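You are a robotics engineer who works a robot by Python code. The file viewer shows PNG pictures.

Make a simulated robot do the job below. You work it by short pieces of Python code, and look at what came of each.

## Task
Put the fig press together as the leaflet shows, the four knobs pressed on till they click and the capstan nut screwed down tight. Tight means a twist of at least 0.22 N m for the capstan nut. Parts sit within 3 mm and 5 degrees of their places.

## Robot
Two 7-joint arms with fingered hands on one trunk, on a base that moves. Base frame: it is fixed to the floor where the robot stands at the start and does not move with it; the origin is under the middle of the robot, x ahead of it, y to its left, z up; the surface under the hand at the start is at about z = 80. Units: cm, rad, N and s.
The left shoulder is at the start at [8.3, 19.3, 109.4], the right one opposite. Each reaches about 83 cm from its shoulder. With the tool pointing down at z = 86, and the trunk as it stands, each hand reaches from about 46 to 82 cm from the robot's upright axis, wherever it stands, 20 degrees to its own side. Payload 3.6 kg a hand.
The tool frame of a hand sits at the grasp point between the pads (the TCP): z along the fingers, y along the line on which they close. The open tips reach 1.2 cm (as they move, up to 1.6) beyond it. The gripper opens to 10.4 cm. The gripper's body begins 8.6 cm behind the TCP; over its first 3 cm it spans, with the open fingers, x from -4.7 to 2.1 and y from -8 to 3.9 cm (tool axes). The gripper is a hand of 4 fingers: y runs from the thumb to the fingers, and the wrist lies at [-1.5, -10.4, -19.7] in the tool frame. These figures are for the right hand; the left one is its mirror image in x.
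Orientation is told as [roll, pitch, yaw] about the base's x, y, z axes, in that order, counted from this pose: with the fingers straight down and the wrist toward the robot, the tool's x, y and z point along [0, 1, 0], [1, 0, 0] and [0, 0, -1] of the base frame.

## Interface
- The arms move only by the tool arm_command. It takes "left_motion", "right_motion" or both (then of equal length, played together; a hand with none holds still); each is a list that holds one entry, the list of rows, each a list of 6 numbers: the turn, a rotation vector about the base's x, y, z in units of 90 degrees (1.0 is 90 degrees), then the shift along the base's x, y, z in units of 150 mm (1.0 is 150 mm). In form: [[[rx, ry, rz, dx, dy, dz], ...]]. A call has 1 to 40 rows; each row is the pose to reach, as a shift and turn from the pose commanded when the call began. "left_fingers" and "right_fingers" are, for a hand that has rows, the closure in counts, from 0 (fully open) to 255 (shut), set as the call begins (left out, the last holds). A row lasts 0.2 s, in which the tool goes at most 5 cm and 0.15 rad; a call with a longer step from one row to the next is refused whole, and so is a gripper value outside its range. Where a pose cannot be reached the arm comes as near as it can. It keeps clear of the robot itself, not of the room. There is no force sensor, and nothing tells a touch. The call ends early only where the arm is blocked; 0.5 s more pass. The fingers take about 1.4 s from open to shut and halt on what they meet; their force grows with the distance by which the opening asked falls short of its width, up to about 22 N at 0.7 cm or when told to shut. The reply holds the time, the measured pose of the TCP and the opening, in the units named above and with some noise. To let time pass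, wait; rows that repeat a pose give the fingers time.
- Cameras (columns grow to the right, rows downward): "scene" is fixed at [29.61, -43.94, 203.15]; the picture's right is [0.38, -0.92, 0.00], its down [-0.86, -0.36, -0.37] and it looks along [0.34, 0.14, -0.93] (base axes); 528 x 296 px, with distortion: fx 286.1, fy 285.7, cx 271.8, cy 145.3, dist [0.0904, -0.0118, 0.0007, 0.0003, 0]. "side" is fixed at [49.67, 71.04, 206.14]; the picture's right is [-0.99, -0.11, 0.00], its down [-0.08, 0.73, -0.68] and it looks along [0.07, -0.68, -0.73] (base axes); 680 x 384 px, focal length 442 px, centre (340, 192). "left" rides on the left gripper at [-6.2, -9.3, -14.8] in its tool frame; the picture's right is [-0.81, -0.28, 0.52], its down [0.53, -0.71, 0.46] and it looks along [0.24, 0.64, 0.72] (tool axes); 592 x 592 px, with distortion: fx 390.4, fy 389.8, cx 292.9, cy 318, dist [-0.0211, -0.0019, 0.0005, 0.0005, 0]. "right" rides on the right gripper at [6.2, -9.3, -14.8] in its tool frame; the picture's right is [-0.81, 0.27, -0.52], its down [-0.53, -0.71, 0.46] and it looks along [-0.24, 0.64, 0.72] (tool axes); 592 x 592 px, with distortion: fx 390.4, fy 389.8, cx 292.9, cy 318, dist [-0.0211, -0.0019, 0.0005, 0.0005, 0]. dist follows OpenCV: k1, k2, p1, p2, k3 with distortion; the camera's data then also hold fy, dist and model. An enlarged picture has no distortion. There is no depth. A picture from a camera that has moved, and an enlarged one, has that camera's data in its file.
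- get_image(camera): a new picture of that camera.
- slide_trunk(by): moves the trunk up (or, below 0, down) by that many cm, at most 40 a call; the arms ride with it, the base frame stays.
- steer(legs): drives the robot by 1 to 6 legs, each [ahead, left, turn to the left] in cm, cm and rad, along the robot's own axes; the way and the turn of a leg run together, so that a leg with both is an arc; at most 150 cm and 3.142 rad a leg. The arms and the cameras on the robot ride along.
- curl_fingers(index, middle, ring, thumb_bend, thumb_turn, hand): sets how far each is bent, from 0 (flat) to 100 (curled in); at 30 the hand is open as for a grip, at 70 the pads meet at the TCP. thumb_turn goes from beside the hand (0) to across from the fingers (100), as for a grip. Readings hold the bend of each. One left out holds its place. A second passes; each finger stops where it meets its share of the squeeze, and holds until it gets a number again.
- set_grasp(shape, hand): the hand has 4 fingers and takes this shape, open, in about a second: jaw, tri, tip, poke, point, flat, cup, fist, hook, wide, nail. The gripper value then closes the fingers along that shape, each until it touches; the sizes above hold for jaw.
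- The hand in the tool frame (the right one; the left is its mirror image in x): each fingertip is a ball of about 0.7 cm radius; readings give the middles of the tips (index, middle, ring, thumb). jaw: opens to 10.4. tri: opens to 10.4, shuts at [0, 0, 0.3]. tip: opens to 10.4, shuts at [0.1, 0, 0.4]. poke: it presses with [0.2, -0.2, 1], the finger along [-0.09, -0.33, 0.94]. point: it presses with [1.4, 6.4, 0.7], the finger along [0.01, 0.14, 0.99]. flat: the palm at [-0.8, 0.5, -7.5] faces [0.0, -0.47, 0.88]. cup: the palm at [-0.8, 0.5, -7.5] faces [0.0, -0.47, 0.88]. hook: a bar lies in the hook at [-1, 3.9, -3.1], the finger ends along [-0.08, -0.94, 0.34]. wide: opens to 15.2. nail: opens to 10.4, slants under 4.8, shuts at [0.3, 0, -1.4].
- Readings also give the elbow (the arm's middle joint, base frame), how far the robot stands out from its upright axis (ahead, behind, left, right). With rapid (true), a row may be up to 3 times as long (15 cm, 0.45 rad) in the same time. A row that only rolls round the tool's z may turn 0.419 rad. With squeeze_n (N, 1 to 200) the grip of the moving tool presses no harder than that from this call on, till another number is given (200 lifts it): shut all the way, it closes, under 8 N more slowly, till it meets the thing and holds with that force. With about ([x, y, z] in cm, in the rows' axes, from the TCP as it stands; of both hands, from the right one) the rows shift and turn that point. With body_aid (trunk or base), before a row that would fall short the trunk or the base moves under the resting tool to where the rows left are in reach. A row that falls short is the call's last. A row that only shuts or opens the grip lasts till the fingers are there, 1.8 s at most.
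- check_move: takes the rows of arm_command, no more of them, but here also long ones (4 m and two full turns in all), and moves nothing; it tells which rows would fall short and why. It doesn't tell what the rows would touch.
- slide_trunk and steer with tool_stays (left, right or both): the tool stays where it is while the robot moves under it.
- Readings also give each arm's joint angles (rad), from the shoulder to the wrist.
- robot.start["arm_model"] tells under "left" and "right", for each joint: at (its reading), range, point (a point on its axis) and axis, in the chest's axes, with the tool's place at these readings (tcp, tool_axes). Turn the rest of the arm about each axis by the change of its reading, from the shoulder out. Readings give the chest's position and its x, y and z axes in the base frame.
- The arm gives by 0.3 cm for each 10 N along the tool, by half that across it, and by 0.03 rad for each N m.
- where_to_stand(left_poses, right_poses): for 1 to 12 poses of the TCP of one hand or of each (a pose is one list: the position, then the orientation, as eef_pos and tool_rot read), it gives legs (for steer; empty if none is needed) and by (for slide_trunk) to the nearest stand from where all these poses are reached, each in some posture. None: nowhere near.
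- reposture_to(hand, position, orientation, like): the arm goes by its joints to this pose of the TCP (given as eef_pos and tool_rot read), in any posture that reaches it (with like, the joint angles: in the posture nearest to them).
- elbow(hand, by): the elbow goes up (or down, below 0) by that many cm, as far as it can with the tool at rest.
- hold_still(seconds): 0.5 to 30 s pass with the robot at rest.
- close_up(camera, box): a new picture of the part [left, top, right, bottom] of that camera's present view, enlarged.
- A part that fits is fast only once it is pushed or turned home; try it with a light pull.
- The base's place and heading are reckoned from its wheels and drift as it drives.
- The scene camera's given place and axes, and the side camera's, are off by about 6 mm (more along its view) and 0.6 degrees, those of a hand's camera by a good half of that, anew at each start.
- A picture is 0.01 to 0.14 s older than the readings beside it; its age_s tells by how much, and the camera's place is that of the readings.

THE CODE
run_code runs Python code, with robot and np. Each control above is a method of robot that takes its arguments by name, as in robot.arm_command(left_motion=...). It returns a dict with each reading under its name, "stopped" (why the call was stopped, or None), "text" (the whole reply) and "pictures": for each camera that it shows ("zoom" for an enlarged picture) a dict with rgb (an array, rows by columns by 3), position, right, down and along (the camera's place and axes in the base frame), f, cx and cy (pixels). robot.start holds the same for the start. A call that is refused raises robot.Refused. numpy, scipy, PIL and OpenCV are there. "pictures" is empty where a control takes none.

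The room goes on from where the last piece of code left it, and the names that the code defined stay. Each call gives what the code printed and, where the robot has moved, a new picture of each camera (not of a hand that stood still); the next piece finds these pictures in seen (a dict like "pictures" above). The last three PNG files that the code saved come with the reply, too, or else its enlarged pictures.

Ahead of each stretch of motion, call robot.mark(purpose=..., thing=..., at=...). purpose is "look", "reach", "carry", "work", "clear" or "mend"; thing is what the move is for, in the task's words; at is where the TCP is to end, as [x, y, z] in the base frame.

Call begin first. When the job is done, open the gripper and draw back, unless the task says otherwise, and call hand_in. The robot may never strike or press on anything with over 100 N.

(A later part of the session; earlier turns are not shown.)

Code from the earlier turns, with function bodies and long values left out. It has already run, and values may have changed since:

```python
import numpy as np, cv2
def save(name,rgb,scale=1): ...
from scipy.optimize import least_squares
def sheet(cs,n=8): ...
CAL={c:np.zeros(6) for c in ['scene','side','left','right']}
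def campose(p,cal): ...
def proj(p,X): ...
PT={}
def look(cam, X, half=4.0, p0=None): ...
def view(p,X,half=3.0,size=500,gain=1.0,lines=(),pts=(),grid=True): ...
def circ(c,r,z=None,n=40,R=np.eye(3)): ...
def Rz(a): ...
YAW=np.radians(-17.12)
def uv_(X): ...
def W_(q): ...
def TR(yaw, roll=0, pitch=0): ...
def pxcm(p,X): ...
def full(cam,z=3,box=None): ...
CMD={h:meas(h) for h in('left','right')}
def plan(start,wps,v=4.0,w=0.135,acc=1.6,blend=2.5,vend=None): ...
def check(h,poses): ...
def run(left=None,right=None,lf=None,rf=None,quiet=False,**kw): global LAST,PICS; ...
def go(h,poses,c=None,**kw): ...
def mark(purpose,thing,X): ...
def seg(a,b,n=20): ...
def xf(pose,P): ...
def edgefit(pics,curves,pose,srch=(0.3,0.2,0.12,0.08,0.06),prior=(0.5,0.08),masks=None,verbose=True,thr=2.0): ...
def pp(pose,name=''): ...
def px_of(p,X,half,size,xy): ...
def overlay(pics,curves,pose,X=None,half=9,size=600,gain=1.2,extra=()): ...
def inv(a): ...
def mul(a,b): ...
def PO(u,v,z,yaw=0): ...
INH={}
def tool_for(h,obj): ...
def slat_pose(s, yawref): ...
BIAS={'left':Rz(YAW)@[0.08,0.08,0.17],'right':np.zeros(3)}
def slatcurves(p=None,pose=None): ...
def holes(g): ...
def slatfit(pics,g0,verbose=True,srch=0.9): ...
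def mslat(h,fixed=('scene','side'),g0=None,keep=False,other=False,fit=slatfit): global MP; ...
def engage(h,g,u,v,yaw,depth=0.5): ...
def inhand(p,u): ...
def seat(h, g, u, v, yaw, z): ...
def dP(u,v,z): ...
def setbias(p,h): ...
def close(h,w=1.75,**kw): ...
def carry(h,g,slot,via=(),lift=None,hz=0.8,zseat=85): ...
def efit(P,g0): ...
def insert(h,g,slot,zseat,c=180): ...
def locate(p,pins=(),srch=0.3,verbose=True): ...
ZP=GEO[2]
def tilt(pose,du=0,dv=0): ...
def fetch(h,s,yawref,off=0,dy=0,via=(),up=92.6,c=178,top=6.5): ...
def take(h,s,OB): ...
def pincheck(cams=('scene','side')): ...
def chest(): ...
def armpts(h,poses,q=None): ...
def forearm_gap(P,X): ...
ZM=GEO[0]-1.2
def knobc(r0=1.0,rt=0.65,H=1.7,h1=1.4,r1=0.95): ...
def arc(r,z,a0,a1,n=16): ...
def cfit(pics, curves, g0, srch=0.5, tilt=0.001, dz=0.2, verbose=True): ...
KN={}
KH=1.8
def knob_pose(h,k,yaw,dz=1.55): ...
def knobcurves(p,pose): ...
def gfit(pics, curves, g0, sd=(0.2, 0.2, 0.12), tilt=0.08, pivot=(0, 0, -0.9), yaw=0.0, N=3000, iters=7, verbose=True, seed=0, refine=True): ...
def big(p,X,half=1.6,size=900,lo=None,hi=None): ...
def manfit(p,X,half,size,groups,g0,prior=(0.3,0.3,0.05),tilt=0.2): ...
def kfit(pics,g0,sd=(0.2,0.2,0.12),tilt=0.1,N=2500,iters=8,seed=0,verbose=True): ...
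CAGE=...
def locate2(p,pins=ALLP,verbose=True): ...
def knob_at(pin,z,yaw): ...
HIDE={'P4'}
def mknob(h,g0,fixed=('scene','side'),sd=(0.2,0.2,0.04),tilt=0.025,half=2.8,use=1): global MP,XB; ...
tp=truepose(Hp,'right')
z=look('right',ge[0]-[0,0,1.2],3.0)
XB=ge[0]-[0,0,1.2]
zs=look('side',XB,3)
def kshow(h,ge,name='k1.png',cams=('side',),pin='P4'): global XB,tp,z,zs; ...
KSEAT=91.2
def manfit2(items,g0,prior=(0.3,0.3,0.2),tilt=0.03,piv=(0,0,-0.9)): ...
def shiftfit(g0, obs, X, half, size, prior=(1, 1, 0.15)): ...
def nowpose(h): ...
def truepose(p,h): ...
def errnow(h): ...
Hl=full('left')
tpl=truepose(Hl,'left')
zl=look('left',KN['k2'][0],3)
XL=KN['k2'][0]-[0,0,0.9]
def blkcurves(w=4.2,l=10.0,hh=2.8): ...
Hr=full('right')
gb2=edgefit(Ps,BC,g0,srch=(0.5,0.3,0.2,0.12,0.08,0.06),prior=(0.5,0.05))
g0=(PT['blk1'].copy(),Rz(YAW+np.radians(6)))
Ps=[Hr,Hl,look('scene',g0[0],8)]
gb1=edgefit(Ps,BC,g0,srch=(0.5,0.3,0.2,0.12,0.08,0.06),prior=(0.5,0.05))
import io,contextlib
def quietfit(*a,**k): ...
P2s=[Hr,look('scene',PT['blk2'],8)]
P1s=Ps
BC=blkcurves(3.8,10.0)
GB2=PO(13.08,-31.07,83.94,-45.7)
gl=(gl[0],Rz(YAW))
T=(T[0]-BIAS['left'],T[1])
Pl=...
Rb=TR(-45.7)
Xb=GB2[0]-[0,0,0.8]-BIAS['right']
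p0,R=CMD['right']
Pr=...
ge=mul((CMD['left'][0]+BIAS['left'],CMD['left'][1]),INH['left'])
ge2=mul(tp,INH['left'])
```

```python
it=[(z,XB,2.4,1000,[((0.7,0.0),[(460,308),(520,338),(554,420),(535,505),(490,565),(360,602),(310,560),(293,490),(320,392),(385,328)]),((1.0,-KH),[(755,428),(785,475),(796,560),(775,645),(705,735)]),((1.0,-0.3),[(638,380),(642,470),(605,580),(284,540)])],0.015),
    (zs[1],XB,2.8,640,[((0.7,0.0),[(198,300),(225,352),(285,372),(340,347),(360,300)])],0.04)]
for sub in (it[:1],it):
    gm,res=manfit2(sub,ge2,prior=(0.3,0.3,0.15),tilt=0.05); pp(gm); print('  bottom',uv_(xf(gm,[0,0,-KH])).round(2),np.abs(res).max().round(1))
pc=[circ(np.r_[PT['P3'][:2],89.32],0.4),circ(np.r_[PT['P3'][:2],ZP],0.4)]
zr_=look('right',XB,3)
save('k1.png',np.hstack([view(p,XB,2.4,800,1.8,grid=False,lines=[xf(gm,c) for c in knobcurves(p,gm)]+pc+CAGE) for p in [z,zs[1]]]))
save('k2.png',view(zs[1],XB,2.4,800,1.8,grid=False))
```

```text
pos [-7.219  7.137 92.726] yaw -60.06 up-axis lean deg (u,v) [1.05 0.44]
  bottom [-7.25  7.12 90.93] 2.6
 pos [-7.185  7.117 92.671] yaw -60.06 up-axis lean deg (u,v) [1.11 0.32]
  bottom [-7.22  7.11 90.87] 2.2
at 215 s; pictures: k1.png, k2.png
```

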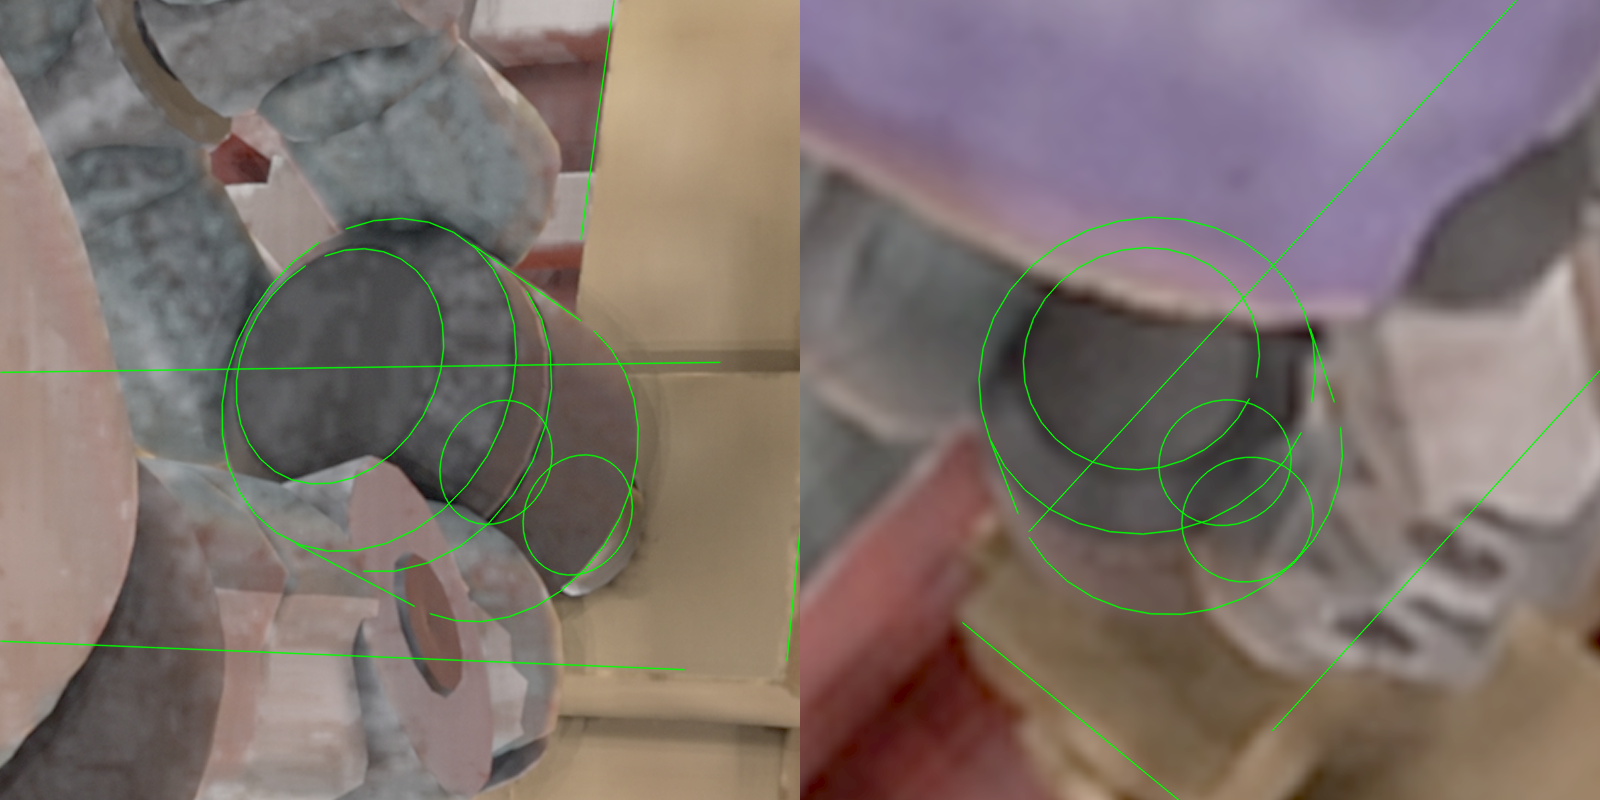

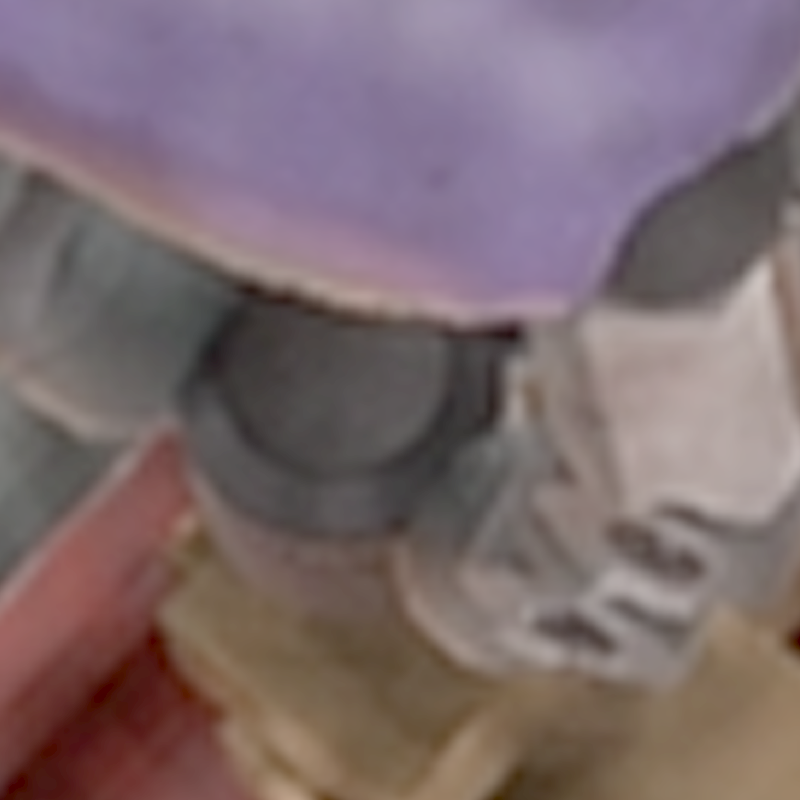

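```python
e0=errnow('left')
p0,R=CMD['left']
p1=p0+dP(0.21,-0.12,-0.2); p2=p0+dP(0.21,-0.12,-0.9)
mark('carry','knob',p2)
r=go('left',plan(CMD['left'],[(p1,R,0.25,0.05),(p2,R,0.25)]))
errnow('left')
kshow('left',knob_at('P3',91.8,-60),cams=('scene',),pin='P3')
```

```text
left err now [-0.09  0.1   0.19]
left n=4 t=216.7 pos(press) [-6.77  6.96 91.71] err [0.01 0.05 0.23] rot err mrad [-6.  3.  2.] w 0.88 q [ 1.31  0.96 -1.18  2.31  1.02 -1.04  0.24]
NOTE ["left joints allow a turn about the tool's z of: [3.665, -1.222]"]
left err now [-0.02  0.1   0.15]
hand offset [-0.01  0.19  0.3 ] true tcp [-6.78  7.09 91.78]
at 217 s; pictures: scene, left, side, k1.png
```

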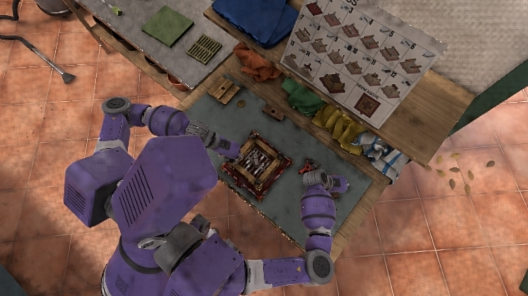

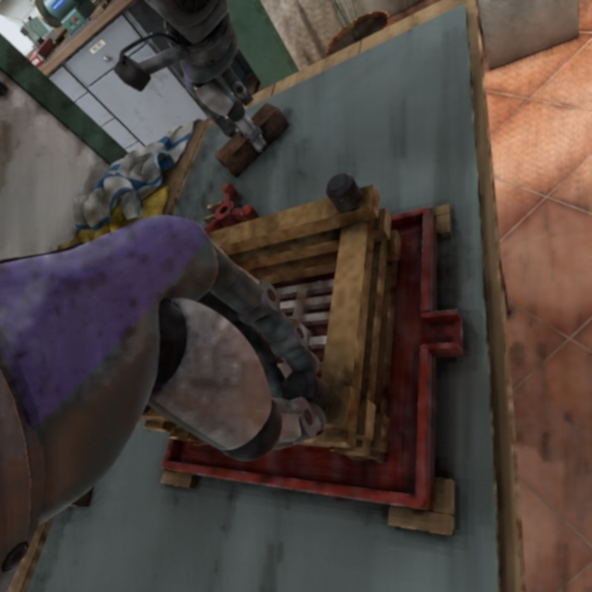

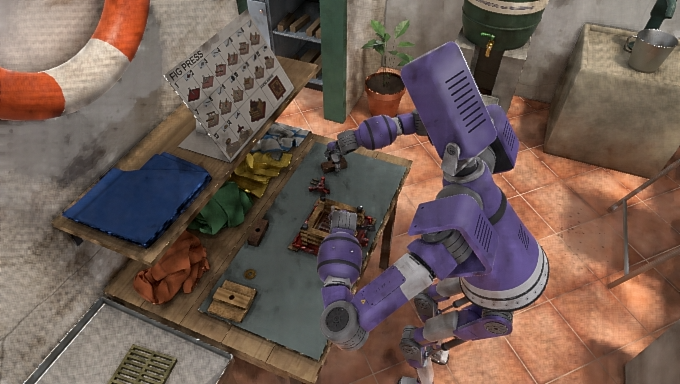

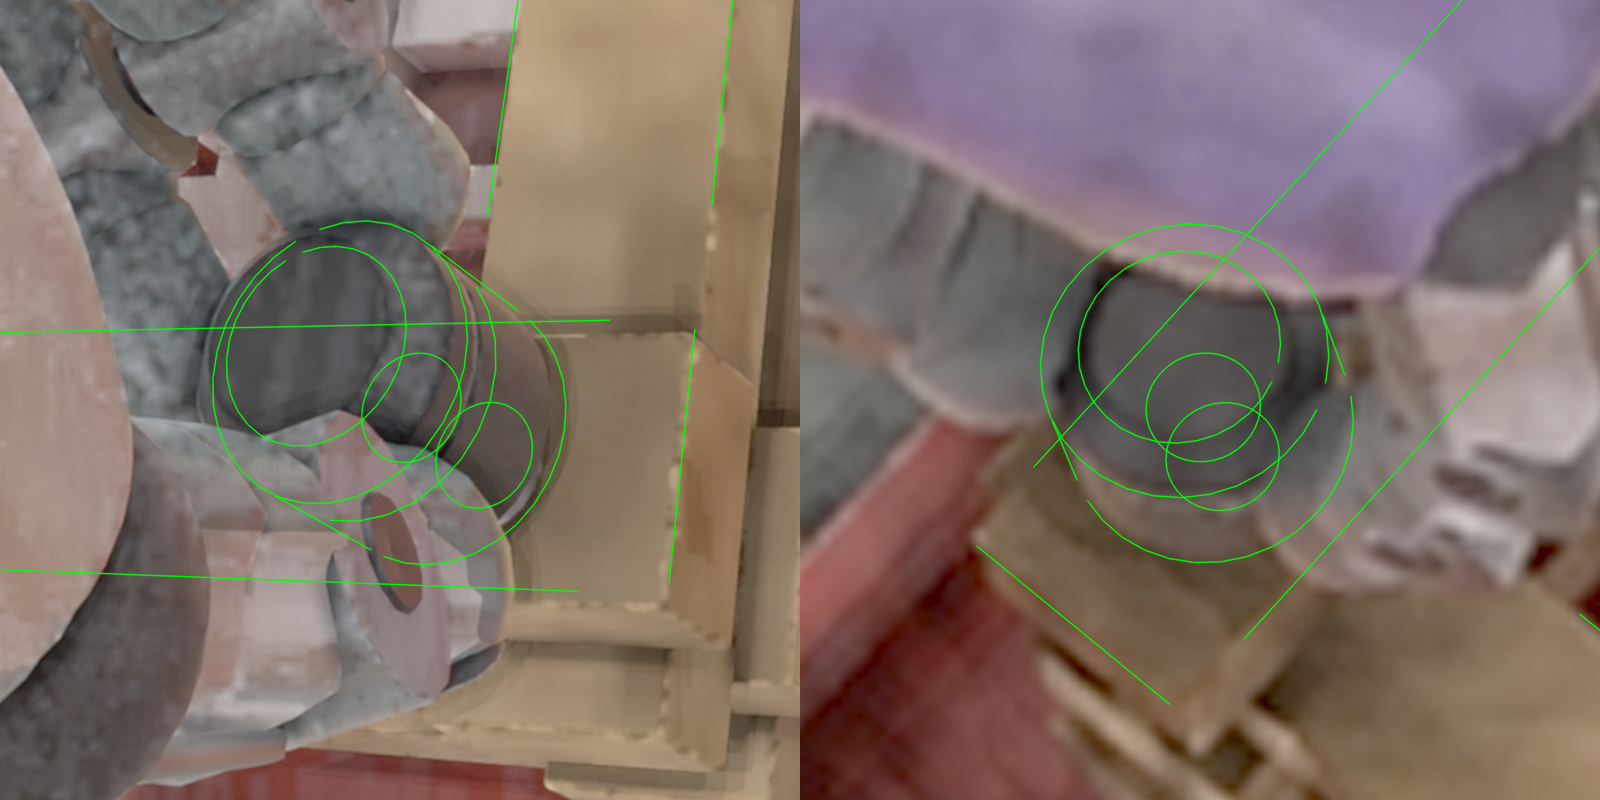

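```python
p0,R=CMD['left']
p2=p0+dP(-0.07,-0.02,-1.3)
mark('work','knob',p2)
r=go('left',plan(CMD['left'],[(p2,R,0.35)])); e=errnow('left')
kshow('left',knob_at('P3',KSEAT,-60),cams=('scene',),pin='P3')
```

```text
left n=4 t=218.0 pos(press) [-6.71  7.08 90.84] err [0.13 0.19 0.66] rot err mrad [-7. -1. -0.] w 0.97 q [ 1.28  0.96 -1.19  2.3   0.99 -1.02  0.23]
NOTE ["left joints allow a turn about the tool's z of: [3.665, -1.222]"]
left err now [-0.02  0.03  0.38]
hand offset [0.   0.1  0.47] true tcp [-6.84  6.99 90.64]
at 218 s; pictures: scene, left, side, k1.png
```

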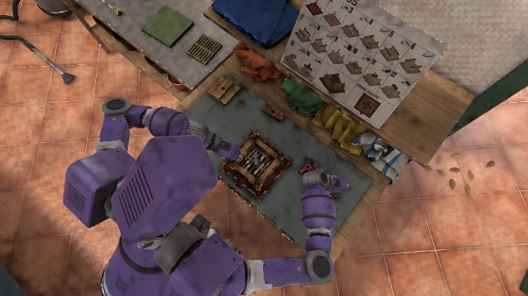

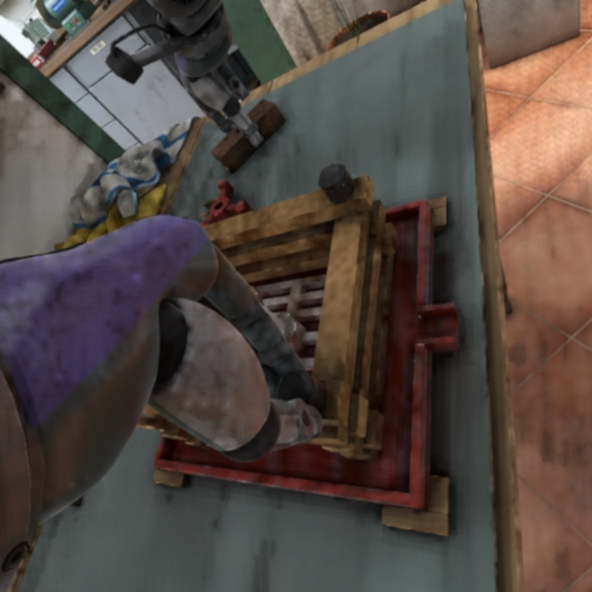

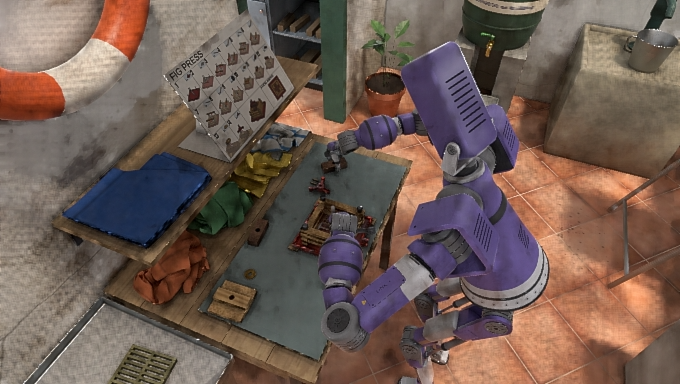

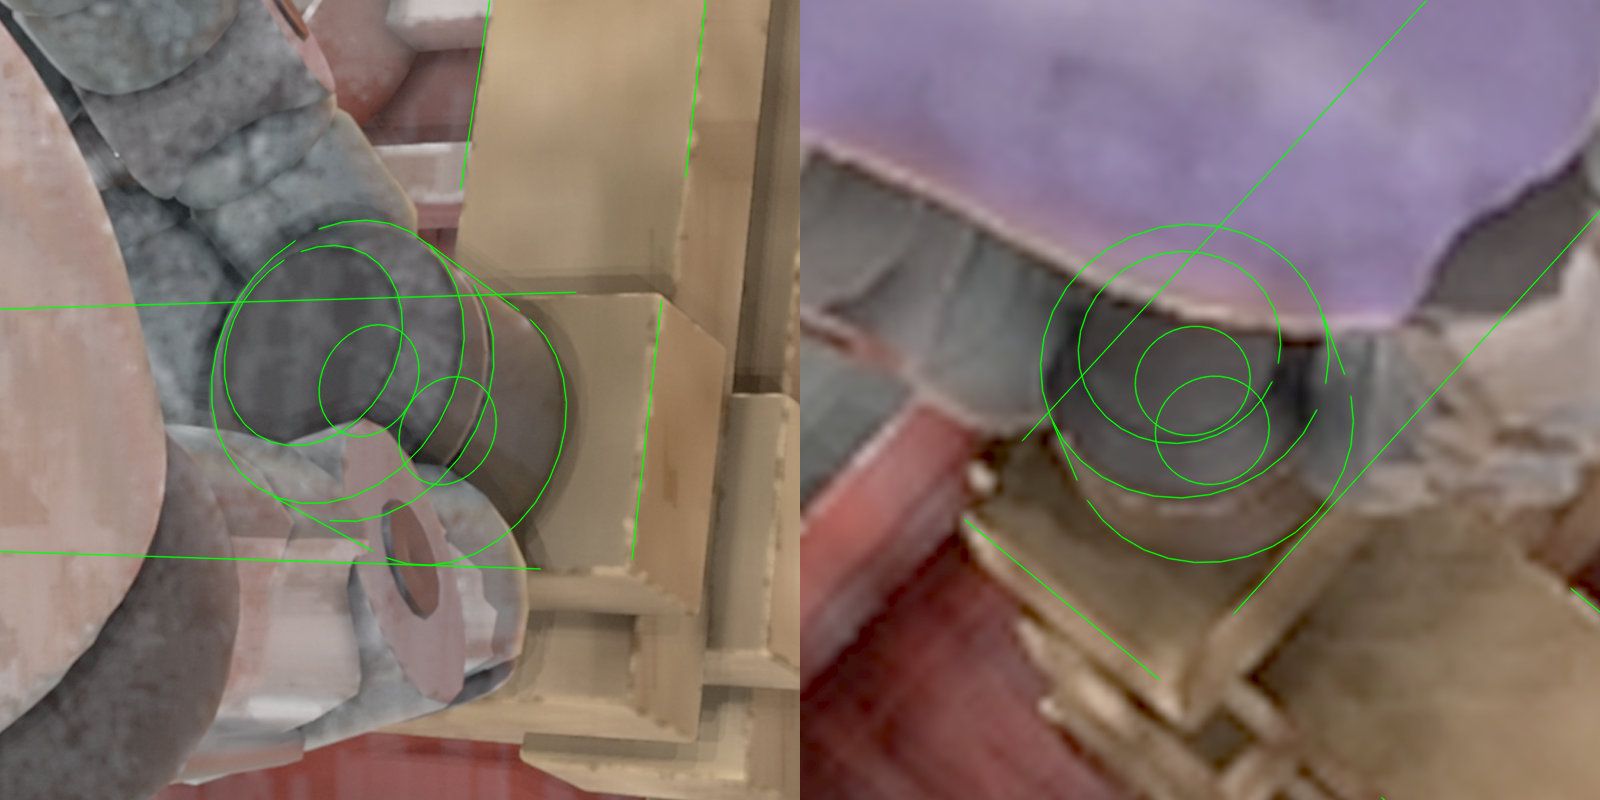

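```python
print(r['left_fingertips'],r['left_bend'])
p0,R=CMD['left']
p2=p0+dP(0,0,1.3)
mark('work','knob',p2)
r=go('left',plan(CMD['left'],[(p2,R,0.35)]),c=255,squeeze_n=4); e=errnow('left'); print(r['left_fingertips'])
kshow('left',knob_at('P3',KSEAT,-60),cams=('scene',),pin='P3')
Hl=full('left'); save('k2.png',Hl['rgb'][600:1700,500:1600])
```

```text
[[-0.07, 1.1, 0.39], [1.05, 0.6, 0.23], [2.63, -0.44, -6.57], [0.1, -1.55, 0.36]] [67.0, 71.0, 100.0, 64.0, 100.0]
left n=4 t=219.2 pos(press) [-6.94  6.85 91.5 ] err [-0.1  -0.03  0.02] rot err mrad [-7.  3.  2.] w 0.93 q [ 1.3   0.96 -1.18  2.31  1.01 -1.04  0.24]
NOTE ["left joints allow a turn about the tool's z of: [3.665, -1.222]"]
left err now [-0.02 -0.   -0.1 ]
[[-1.0, 1.1, 0.37], [0.92, 0.99, 0.39], [2.59, -0.43, -6.53], [0.17, -1.64, 0.24]]
hand offset [ 0.03  0.03 -0.07] true tcp [-6.82  6.92 91.41]
at 219 s; pictures: scene, left, side, k1.png, k2.png
```

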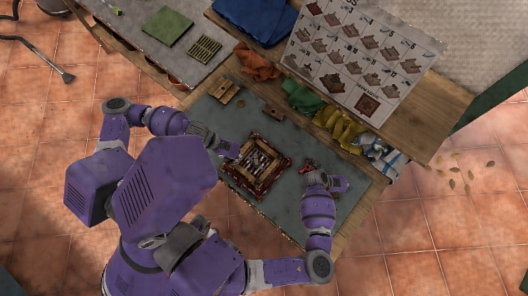

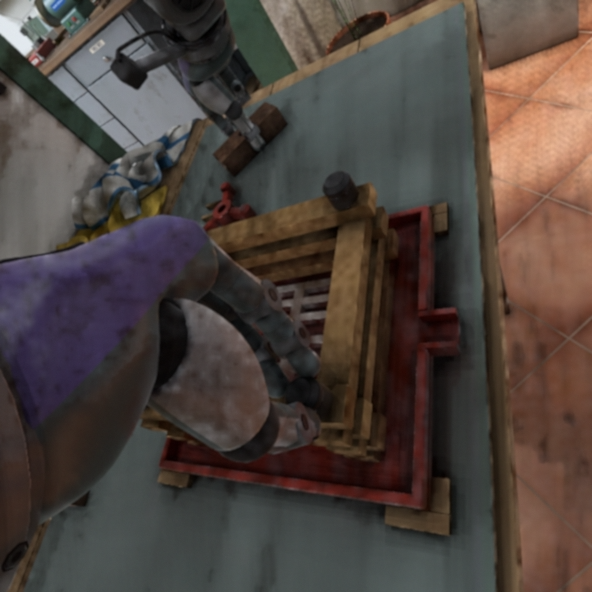

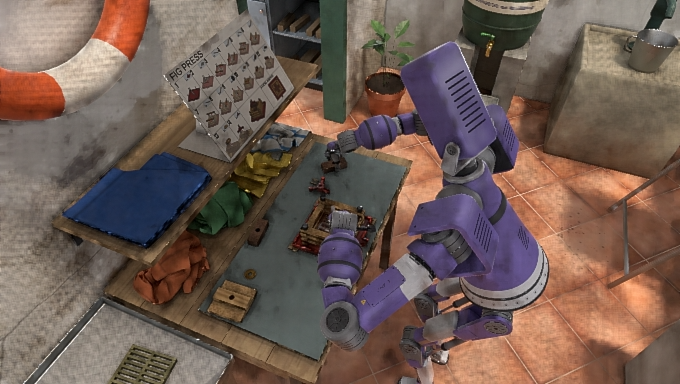

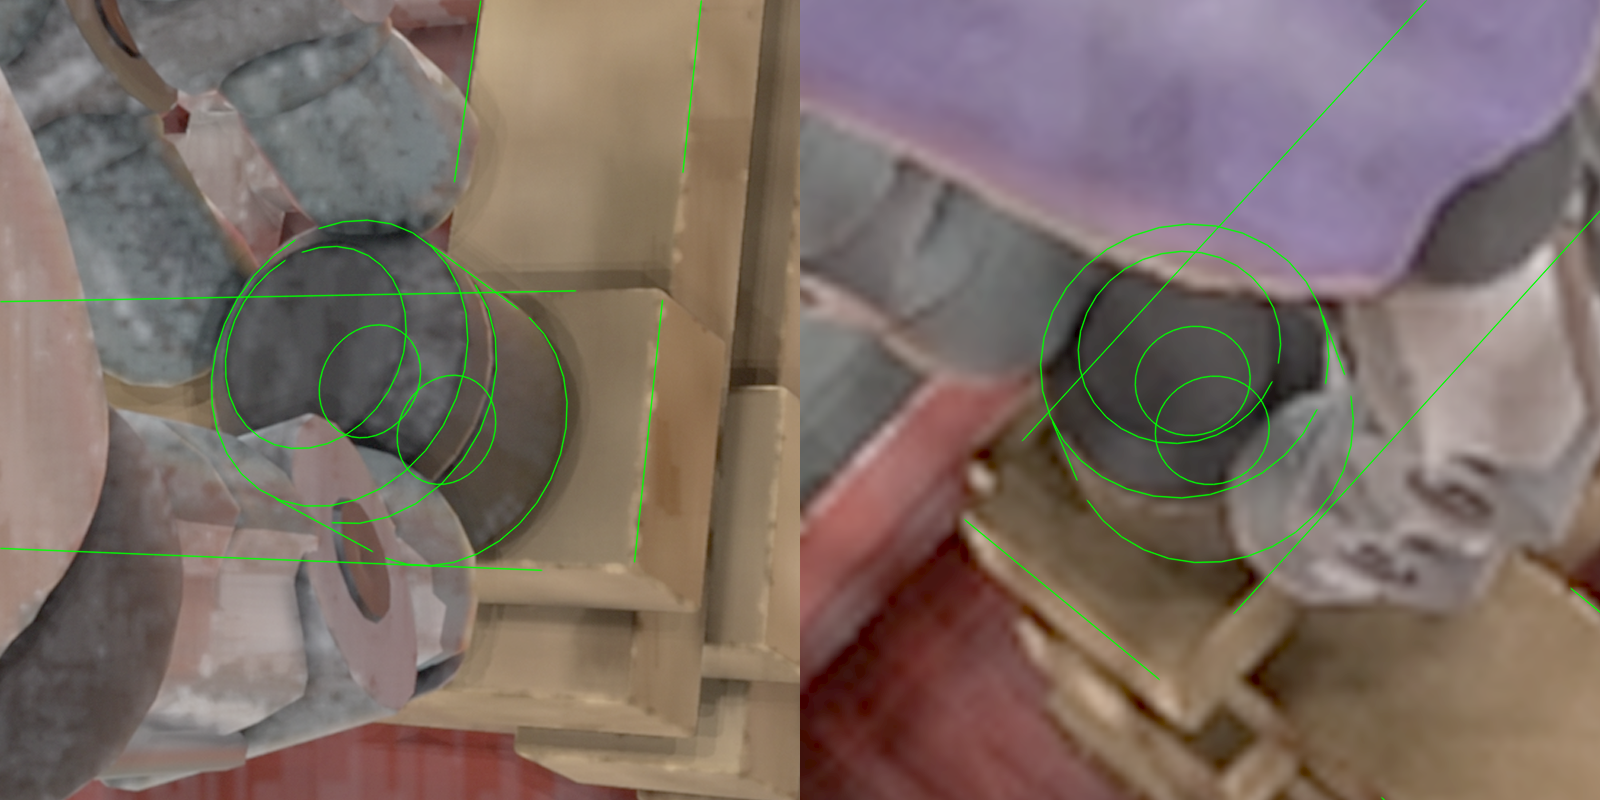

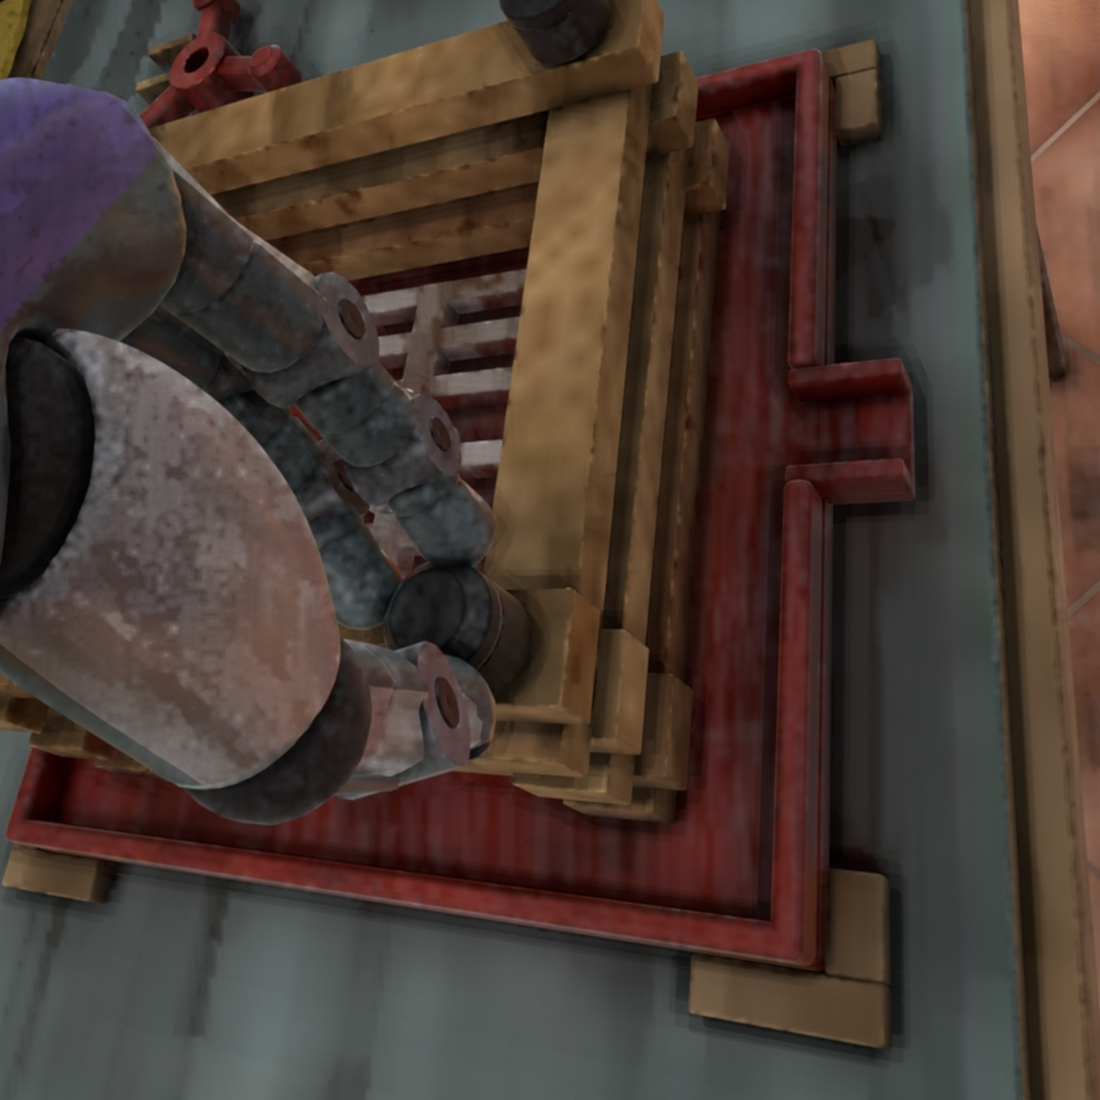

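```python
X=PT['plate']; print(uv_(X))
Ps=[look('scene',X,9),look('side',X,9)]
def platecurves(B=5.5,bw=2.0,bl=5.5,bh=1.7,th=1.4):
    def cv(p,pose):
        C=pose[1].T@(campose(p,CAL[p['cam']]+p.get('dv',0))[0]-pose[0])
        out=[seg([s*bw,bl-.3,0],[s*bw,-bl+.3,0],24) for s in(1,-1)]+[seg([bw-.2,s*bl,0],[-bw+.2,s*bl,0],10) for s in(1,-1)]+[circ([0,0,0],0.87,n=40)[:-1]]
        for s in(1,-1):
            out.append(seg([s*B,B-.3,-bh],[s*B,-B+.3,-bh],24))
            for t in(1,-1): out.append(seg([t*(B-.3),s*B,-bh],[t*(bw+1.0),s*B,-bh],7))
            if s*C[0]>B+0.05*C[2]: out.append(seg([s*B,B-.3,-bh-th],[s*B,-B+.3,-bh-th],24))
            if s*C[1]>B+0.05*C[2]: out.append(seg([B-.3,s*B,-bh-th],[-B+.3,s*B,-bh-th],24))
            if s*C[0]>bw+0.05*C[2]: out.append(seg([s*bw,bl-.3,-bh],[s*bw,-bl+.3,-bh],24))
        return out
    return cv
PC=platecurves()
gp0=(X.copy(),Rz(YAW+np.radians(93.8)))
save('k1.png',sheet(overlay(Ps,PC,gp0,half=8.5,size=900),2))
save('k2.png',np.hstack([view(p,X,8.5,900,1.3,grid=False) for p in Ps]))
```

```text
[18.182 36.642 84.24 ]
at 219 s; pictures: k1.png, k2.png
```

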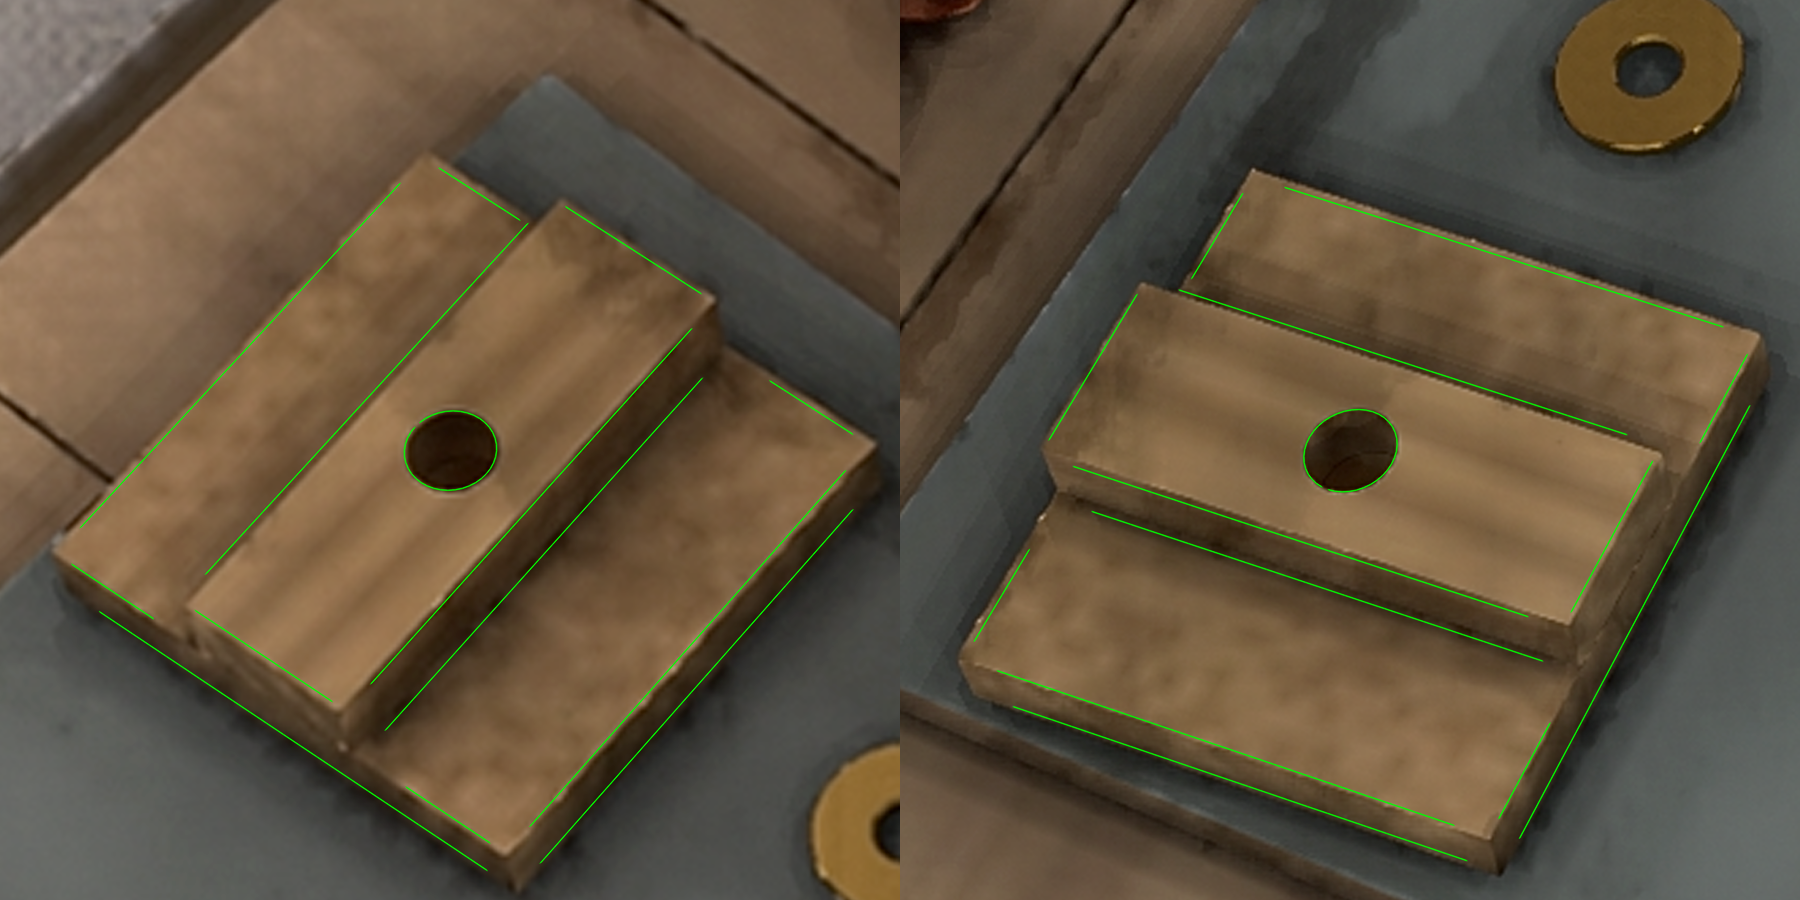

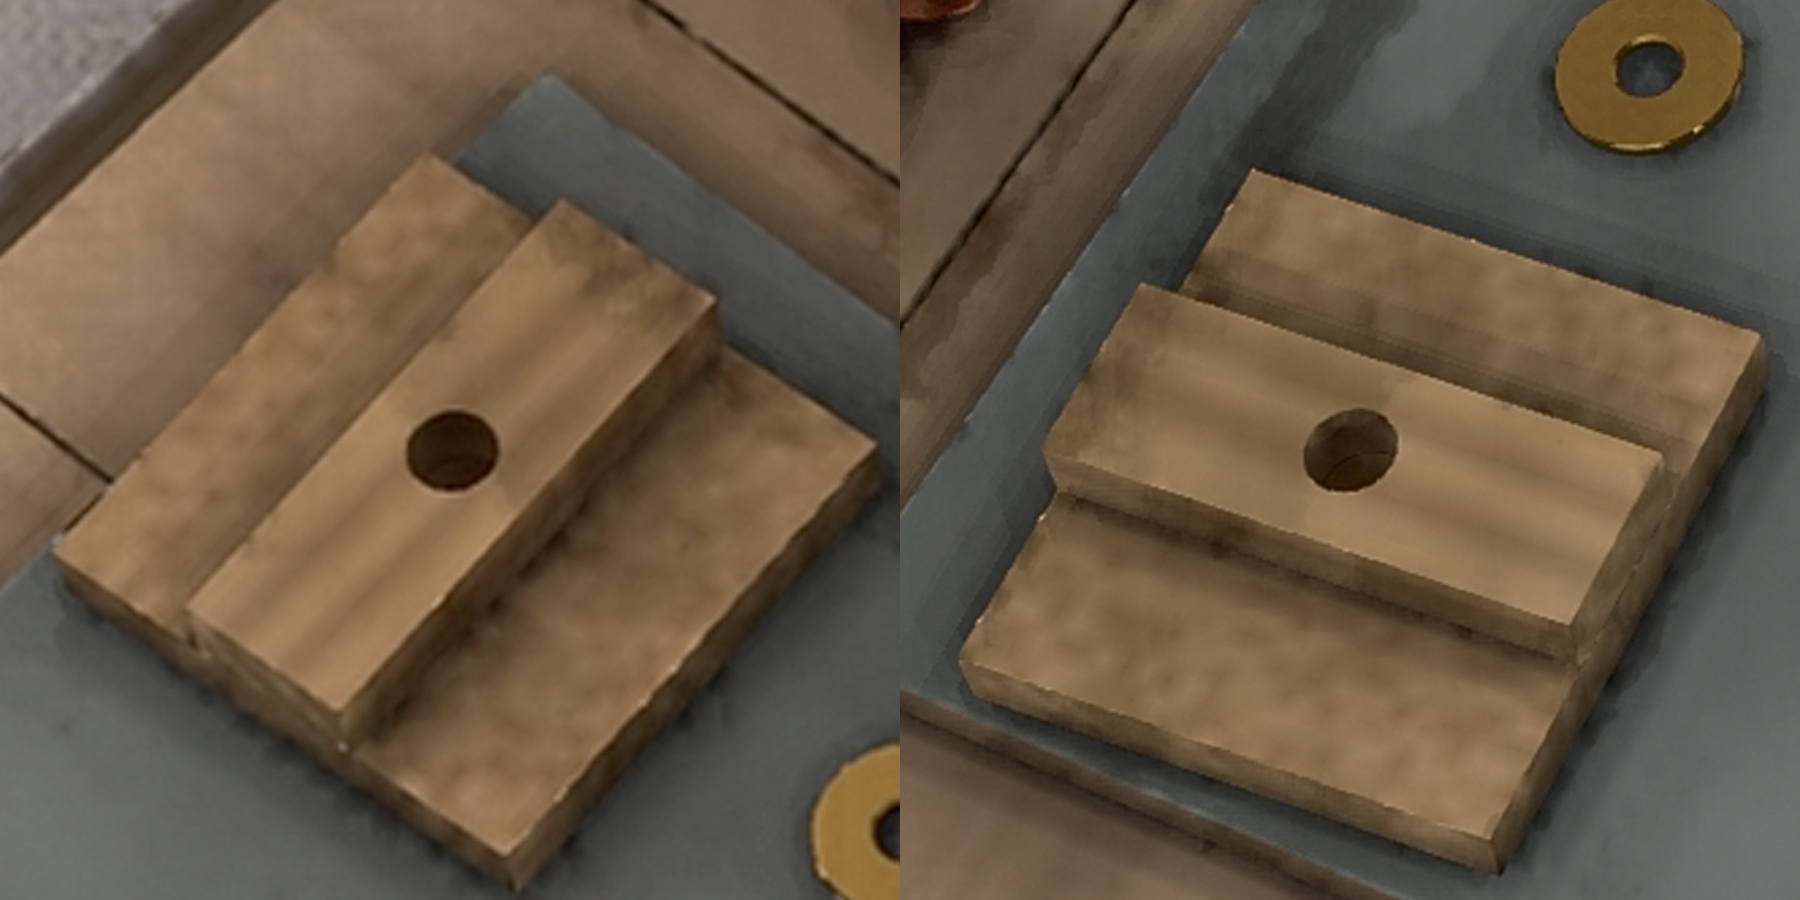

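```python
obs=[(0,(563,200),(1,-1,0)),(0,(717,298),(-1,-1,0)),(0,(341,710),(-1,1,0)),(0,(186,607),(1,1,0)),(0,(425,153),(1,-1,1)),(0,(877,442),(-1,-1,1)),(0,(510,851),(-1,1,1)),(0,(52,548),(1,1,1)),(0,(518,890),(-1,1,2)),(0,(880,482),(-1,-1,2)),(0,(345,748),(-1,1,3)),(0,(722,343),(-1,-1,3)),
(1,(242,283),(-1,-1,0)),(1,(762,455),(-1,1,0)),(1,(672,625),(1,1,0)),(1,(143,447),(1,-1,0)),(1,(353,170),(-1,-1,1)),(1,(861,333),(-1,1,1)),(1,(594,839),(1,1,1)),(1,(60,655),(1,-1,1)),(1,(601,876),(1,1,2)),(1,(868,376),(-1,1,2)),(1,(73,695),(1,-1,2)),(1,(678,660),(1,1,3)),(1,(155,488),(1,-1,3))]
def f(x):
    u,v,z_,yaw,B,bw,bl,bh,th=x; g=PO(u,v,z_,yaw); r=[]
    for i,q,(a,b,k) in obs:
        P=[[a*bw,b*bl,0],[a*B,b*B,-bh],[a*B,b*B,-bh-th],[a*bw,b*bl,-bh]][k]
        r+=list((proj(Ps[i],xf(g,P))-px_of(Ps[i],X,8.5,900,q))/pxcm(Ps[i],X))
    return np.r_[r,(z_-bh-th-ZM)*1.0]
s=least_squares(f,[18.2,36.6,84.2,93.8,5.5,2,5.5,1.7,1.4]); print(s.x.round(3),np.abs(s.fun).max().round(3))
GP=PO(*s.x[:4]); PD=s.x[4:]
print(TR(0,-20).round(2)); print(Rz(-YAW)@TR(0,-20))
```

```text
[18.203 36.621 84.156 93.619  5.552  1.851  5.573  1.506  1.513] 0.134
[[ 0.27  0.96 -0.1 ]
 [ 0.9  -0.29 -0.33]
 [-0.34  0.   -0.94]]
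[[-0.     1.     0.   ]
 [ 0.94  -0.    -0.342]
 [-0.342  0.    -0.94 ]]
at 219 s; pictures: none, as the robot has not moved
```

```python
PC=platecurves(5.56,1.87,5.57,1.5,1.5)
GP=PO(18.19,36.63,84.15,93.6)
Rp=TR(93.6,-25)
# pinch line 0.55 under the batten's top, 0.15 from the hole toward the hand's lean; tips lie at (-0.1,0,0.4) in the tool
Xp=xf(GP,[0,0.15,-0.55])-Rp@np.array([-0.1,0,0.4]); print(uv_(Xp))
p0,R=CMD['left']
Xa=Xp+dP(-1.0,-0.3,6.5)-BIAS['left']
Pl=plan(CMD['left'],[(p0+dP(0,0.3,4.0),R,2.0,1.5),(W_([5,24,98]),TR(15,-12),4,8),(Xa,Rp,4)],acc=1.8,w=0.14)
print(len(Pl),check('left',Pl))
INHp=mul(inv((Xp,Rp)),GP)
Th=mul(PO(0,0,100.2,0),inv(INHp)); Ts=mul(PO(0,0,87.13,0),inv(INHp))
P2=plan((Xa,Rp),[(Xp,Rp),(Xp+[0,0,8],Rp),(W_([10,18,101]),TR(45,-25)),Th,Ts],w=0.14)
print(check('left',(Pl[::3]+[Pl[-1]]+P2[::2]+[P2[-1]])))
```

```text
[17.781 36.604 83.92 ]
23 every row is in reach
left fingertips at the last pose, as now bent (base frame): [[89.8, 6.8, 90.5], [88.1, 7.1, 89.7], [83.4, 6.8, 95.2], [88.0, 4.4, 90.1]]
every row is in reach
left fingertips at the last pose, as now bent (base frame): [[62.8, -24.9, 87.2], [63.2, -23.2, 86.4], [63.2, -18.5, 91.9], [60.5, -23.0, 86.7]]
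at 219 s; pictures: scene, side
```

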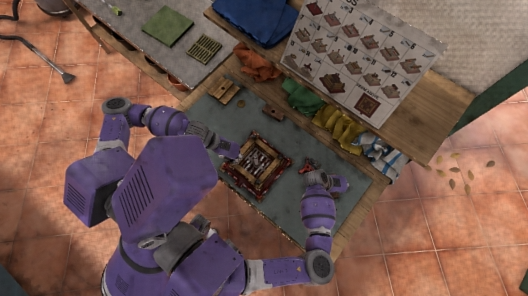

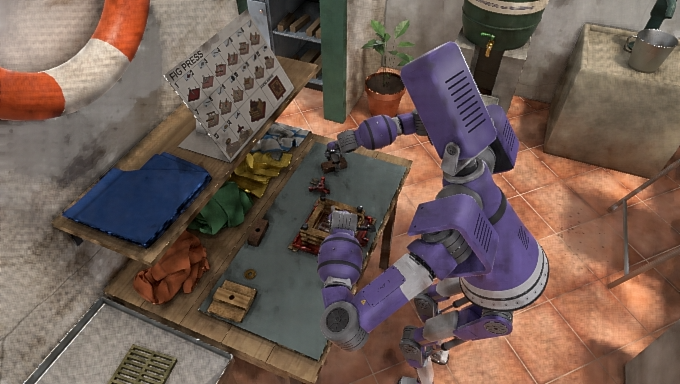

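```python
mark('reach','press plate',Xp)
r=go('left',Pl,c=40,squeeze_n=200)
r=robot.set_grasp(shape='tip',hand='left'); LAST=r; print(r['left_fingertips'],r['left_width'])
errnow('left')
Hl=full('left'); locate2(Hl); tpl=truepose(Hl,'left'); print('hand offset',((tpl[0]-CMD['left'][0])@Rz(YAW)).round(2))
g=edgefit([Hl],PC,GP,srch=(0.3,0.2,0.12,0.08,0.06),prior=(0.3,0.01)); pp(g)
save('k1.png',sheet(overlay([Hl],PC,g,half=9,size=1000),1))
```

```text
left n=23 t=224.1 pos(press) [16.93 36.2  90.45] err [ 0.2  -0.11  0.2 ] rot err mrad [-0.  1.  3.] w 8.97 q [ 1.28  0.71 -0.89  1.47  0.27 -1.71  2.24]
NOTE ["left joints allow a turn about the tool's z of: [1.92, -1.571]"]
[[-0.02, 5.81, 0.16], [0.85, -0.4, -4.63], [2.49, -0.69, -5.59], [0.0, -6.0, 0.1]] 9.13
left err now [ 0.05 -0.13  0.09]
hand offset [ 0.05 -0.13  0.09]
inliers ['left 133/204'] sd [0.005 0.005 0.014] [0.1  0.15 0.06]
 pos [18.087 36.629 84.285] yaw 93.54 up-axis lean deg (u,v) [0.17 0.4 ]
at 225 s; pictures: scene, left, side, k1.png
```

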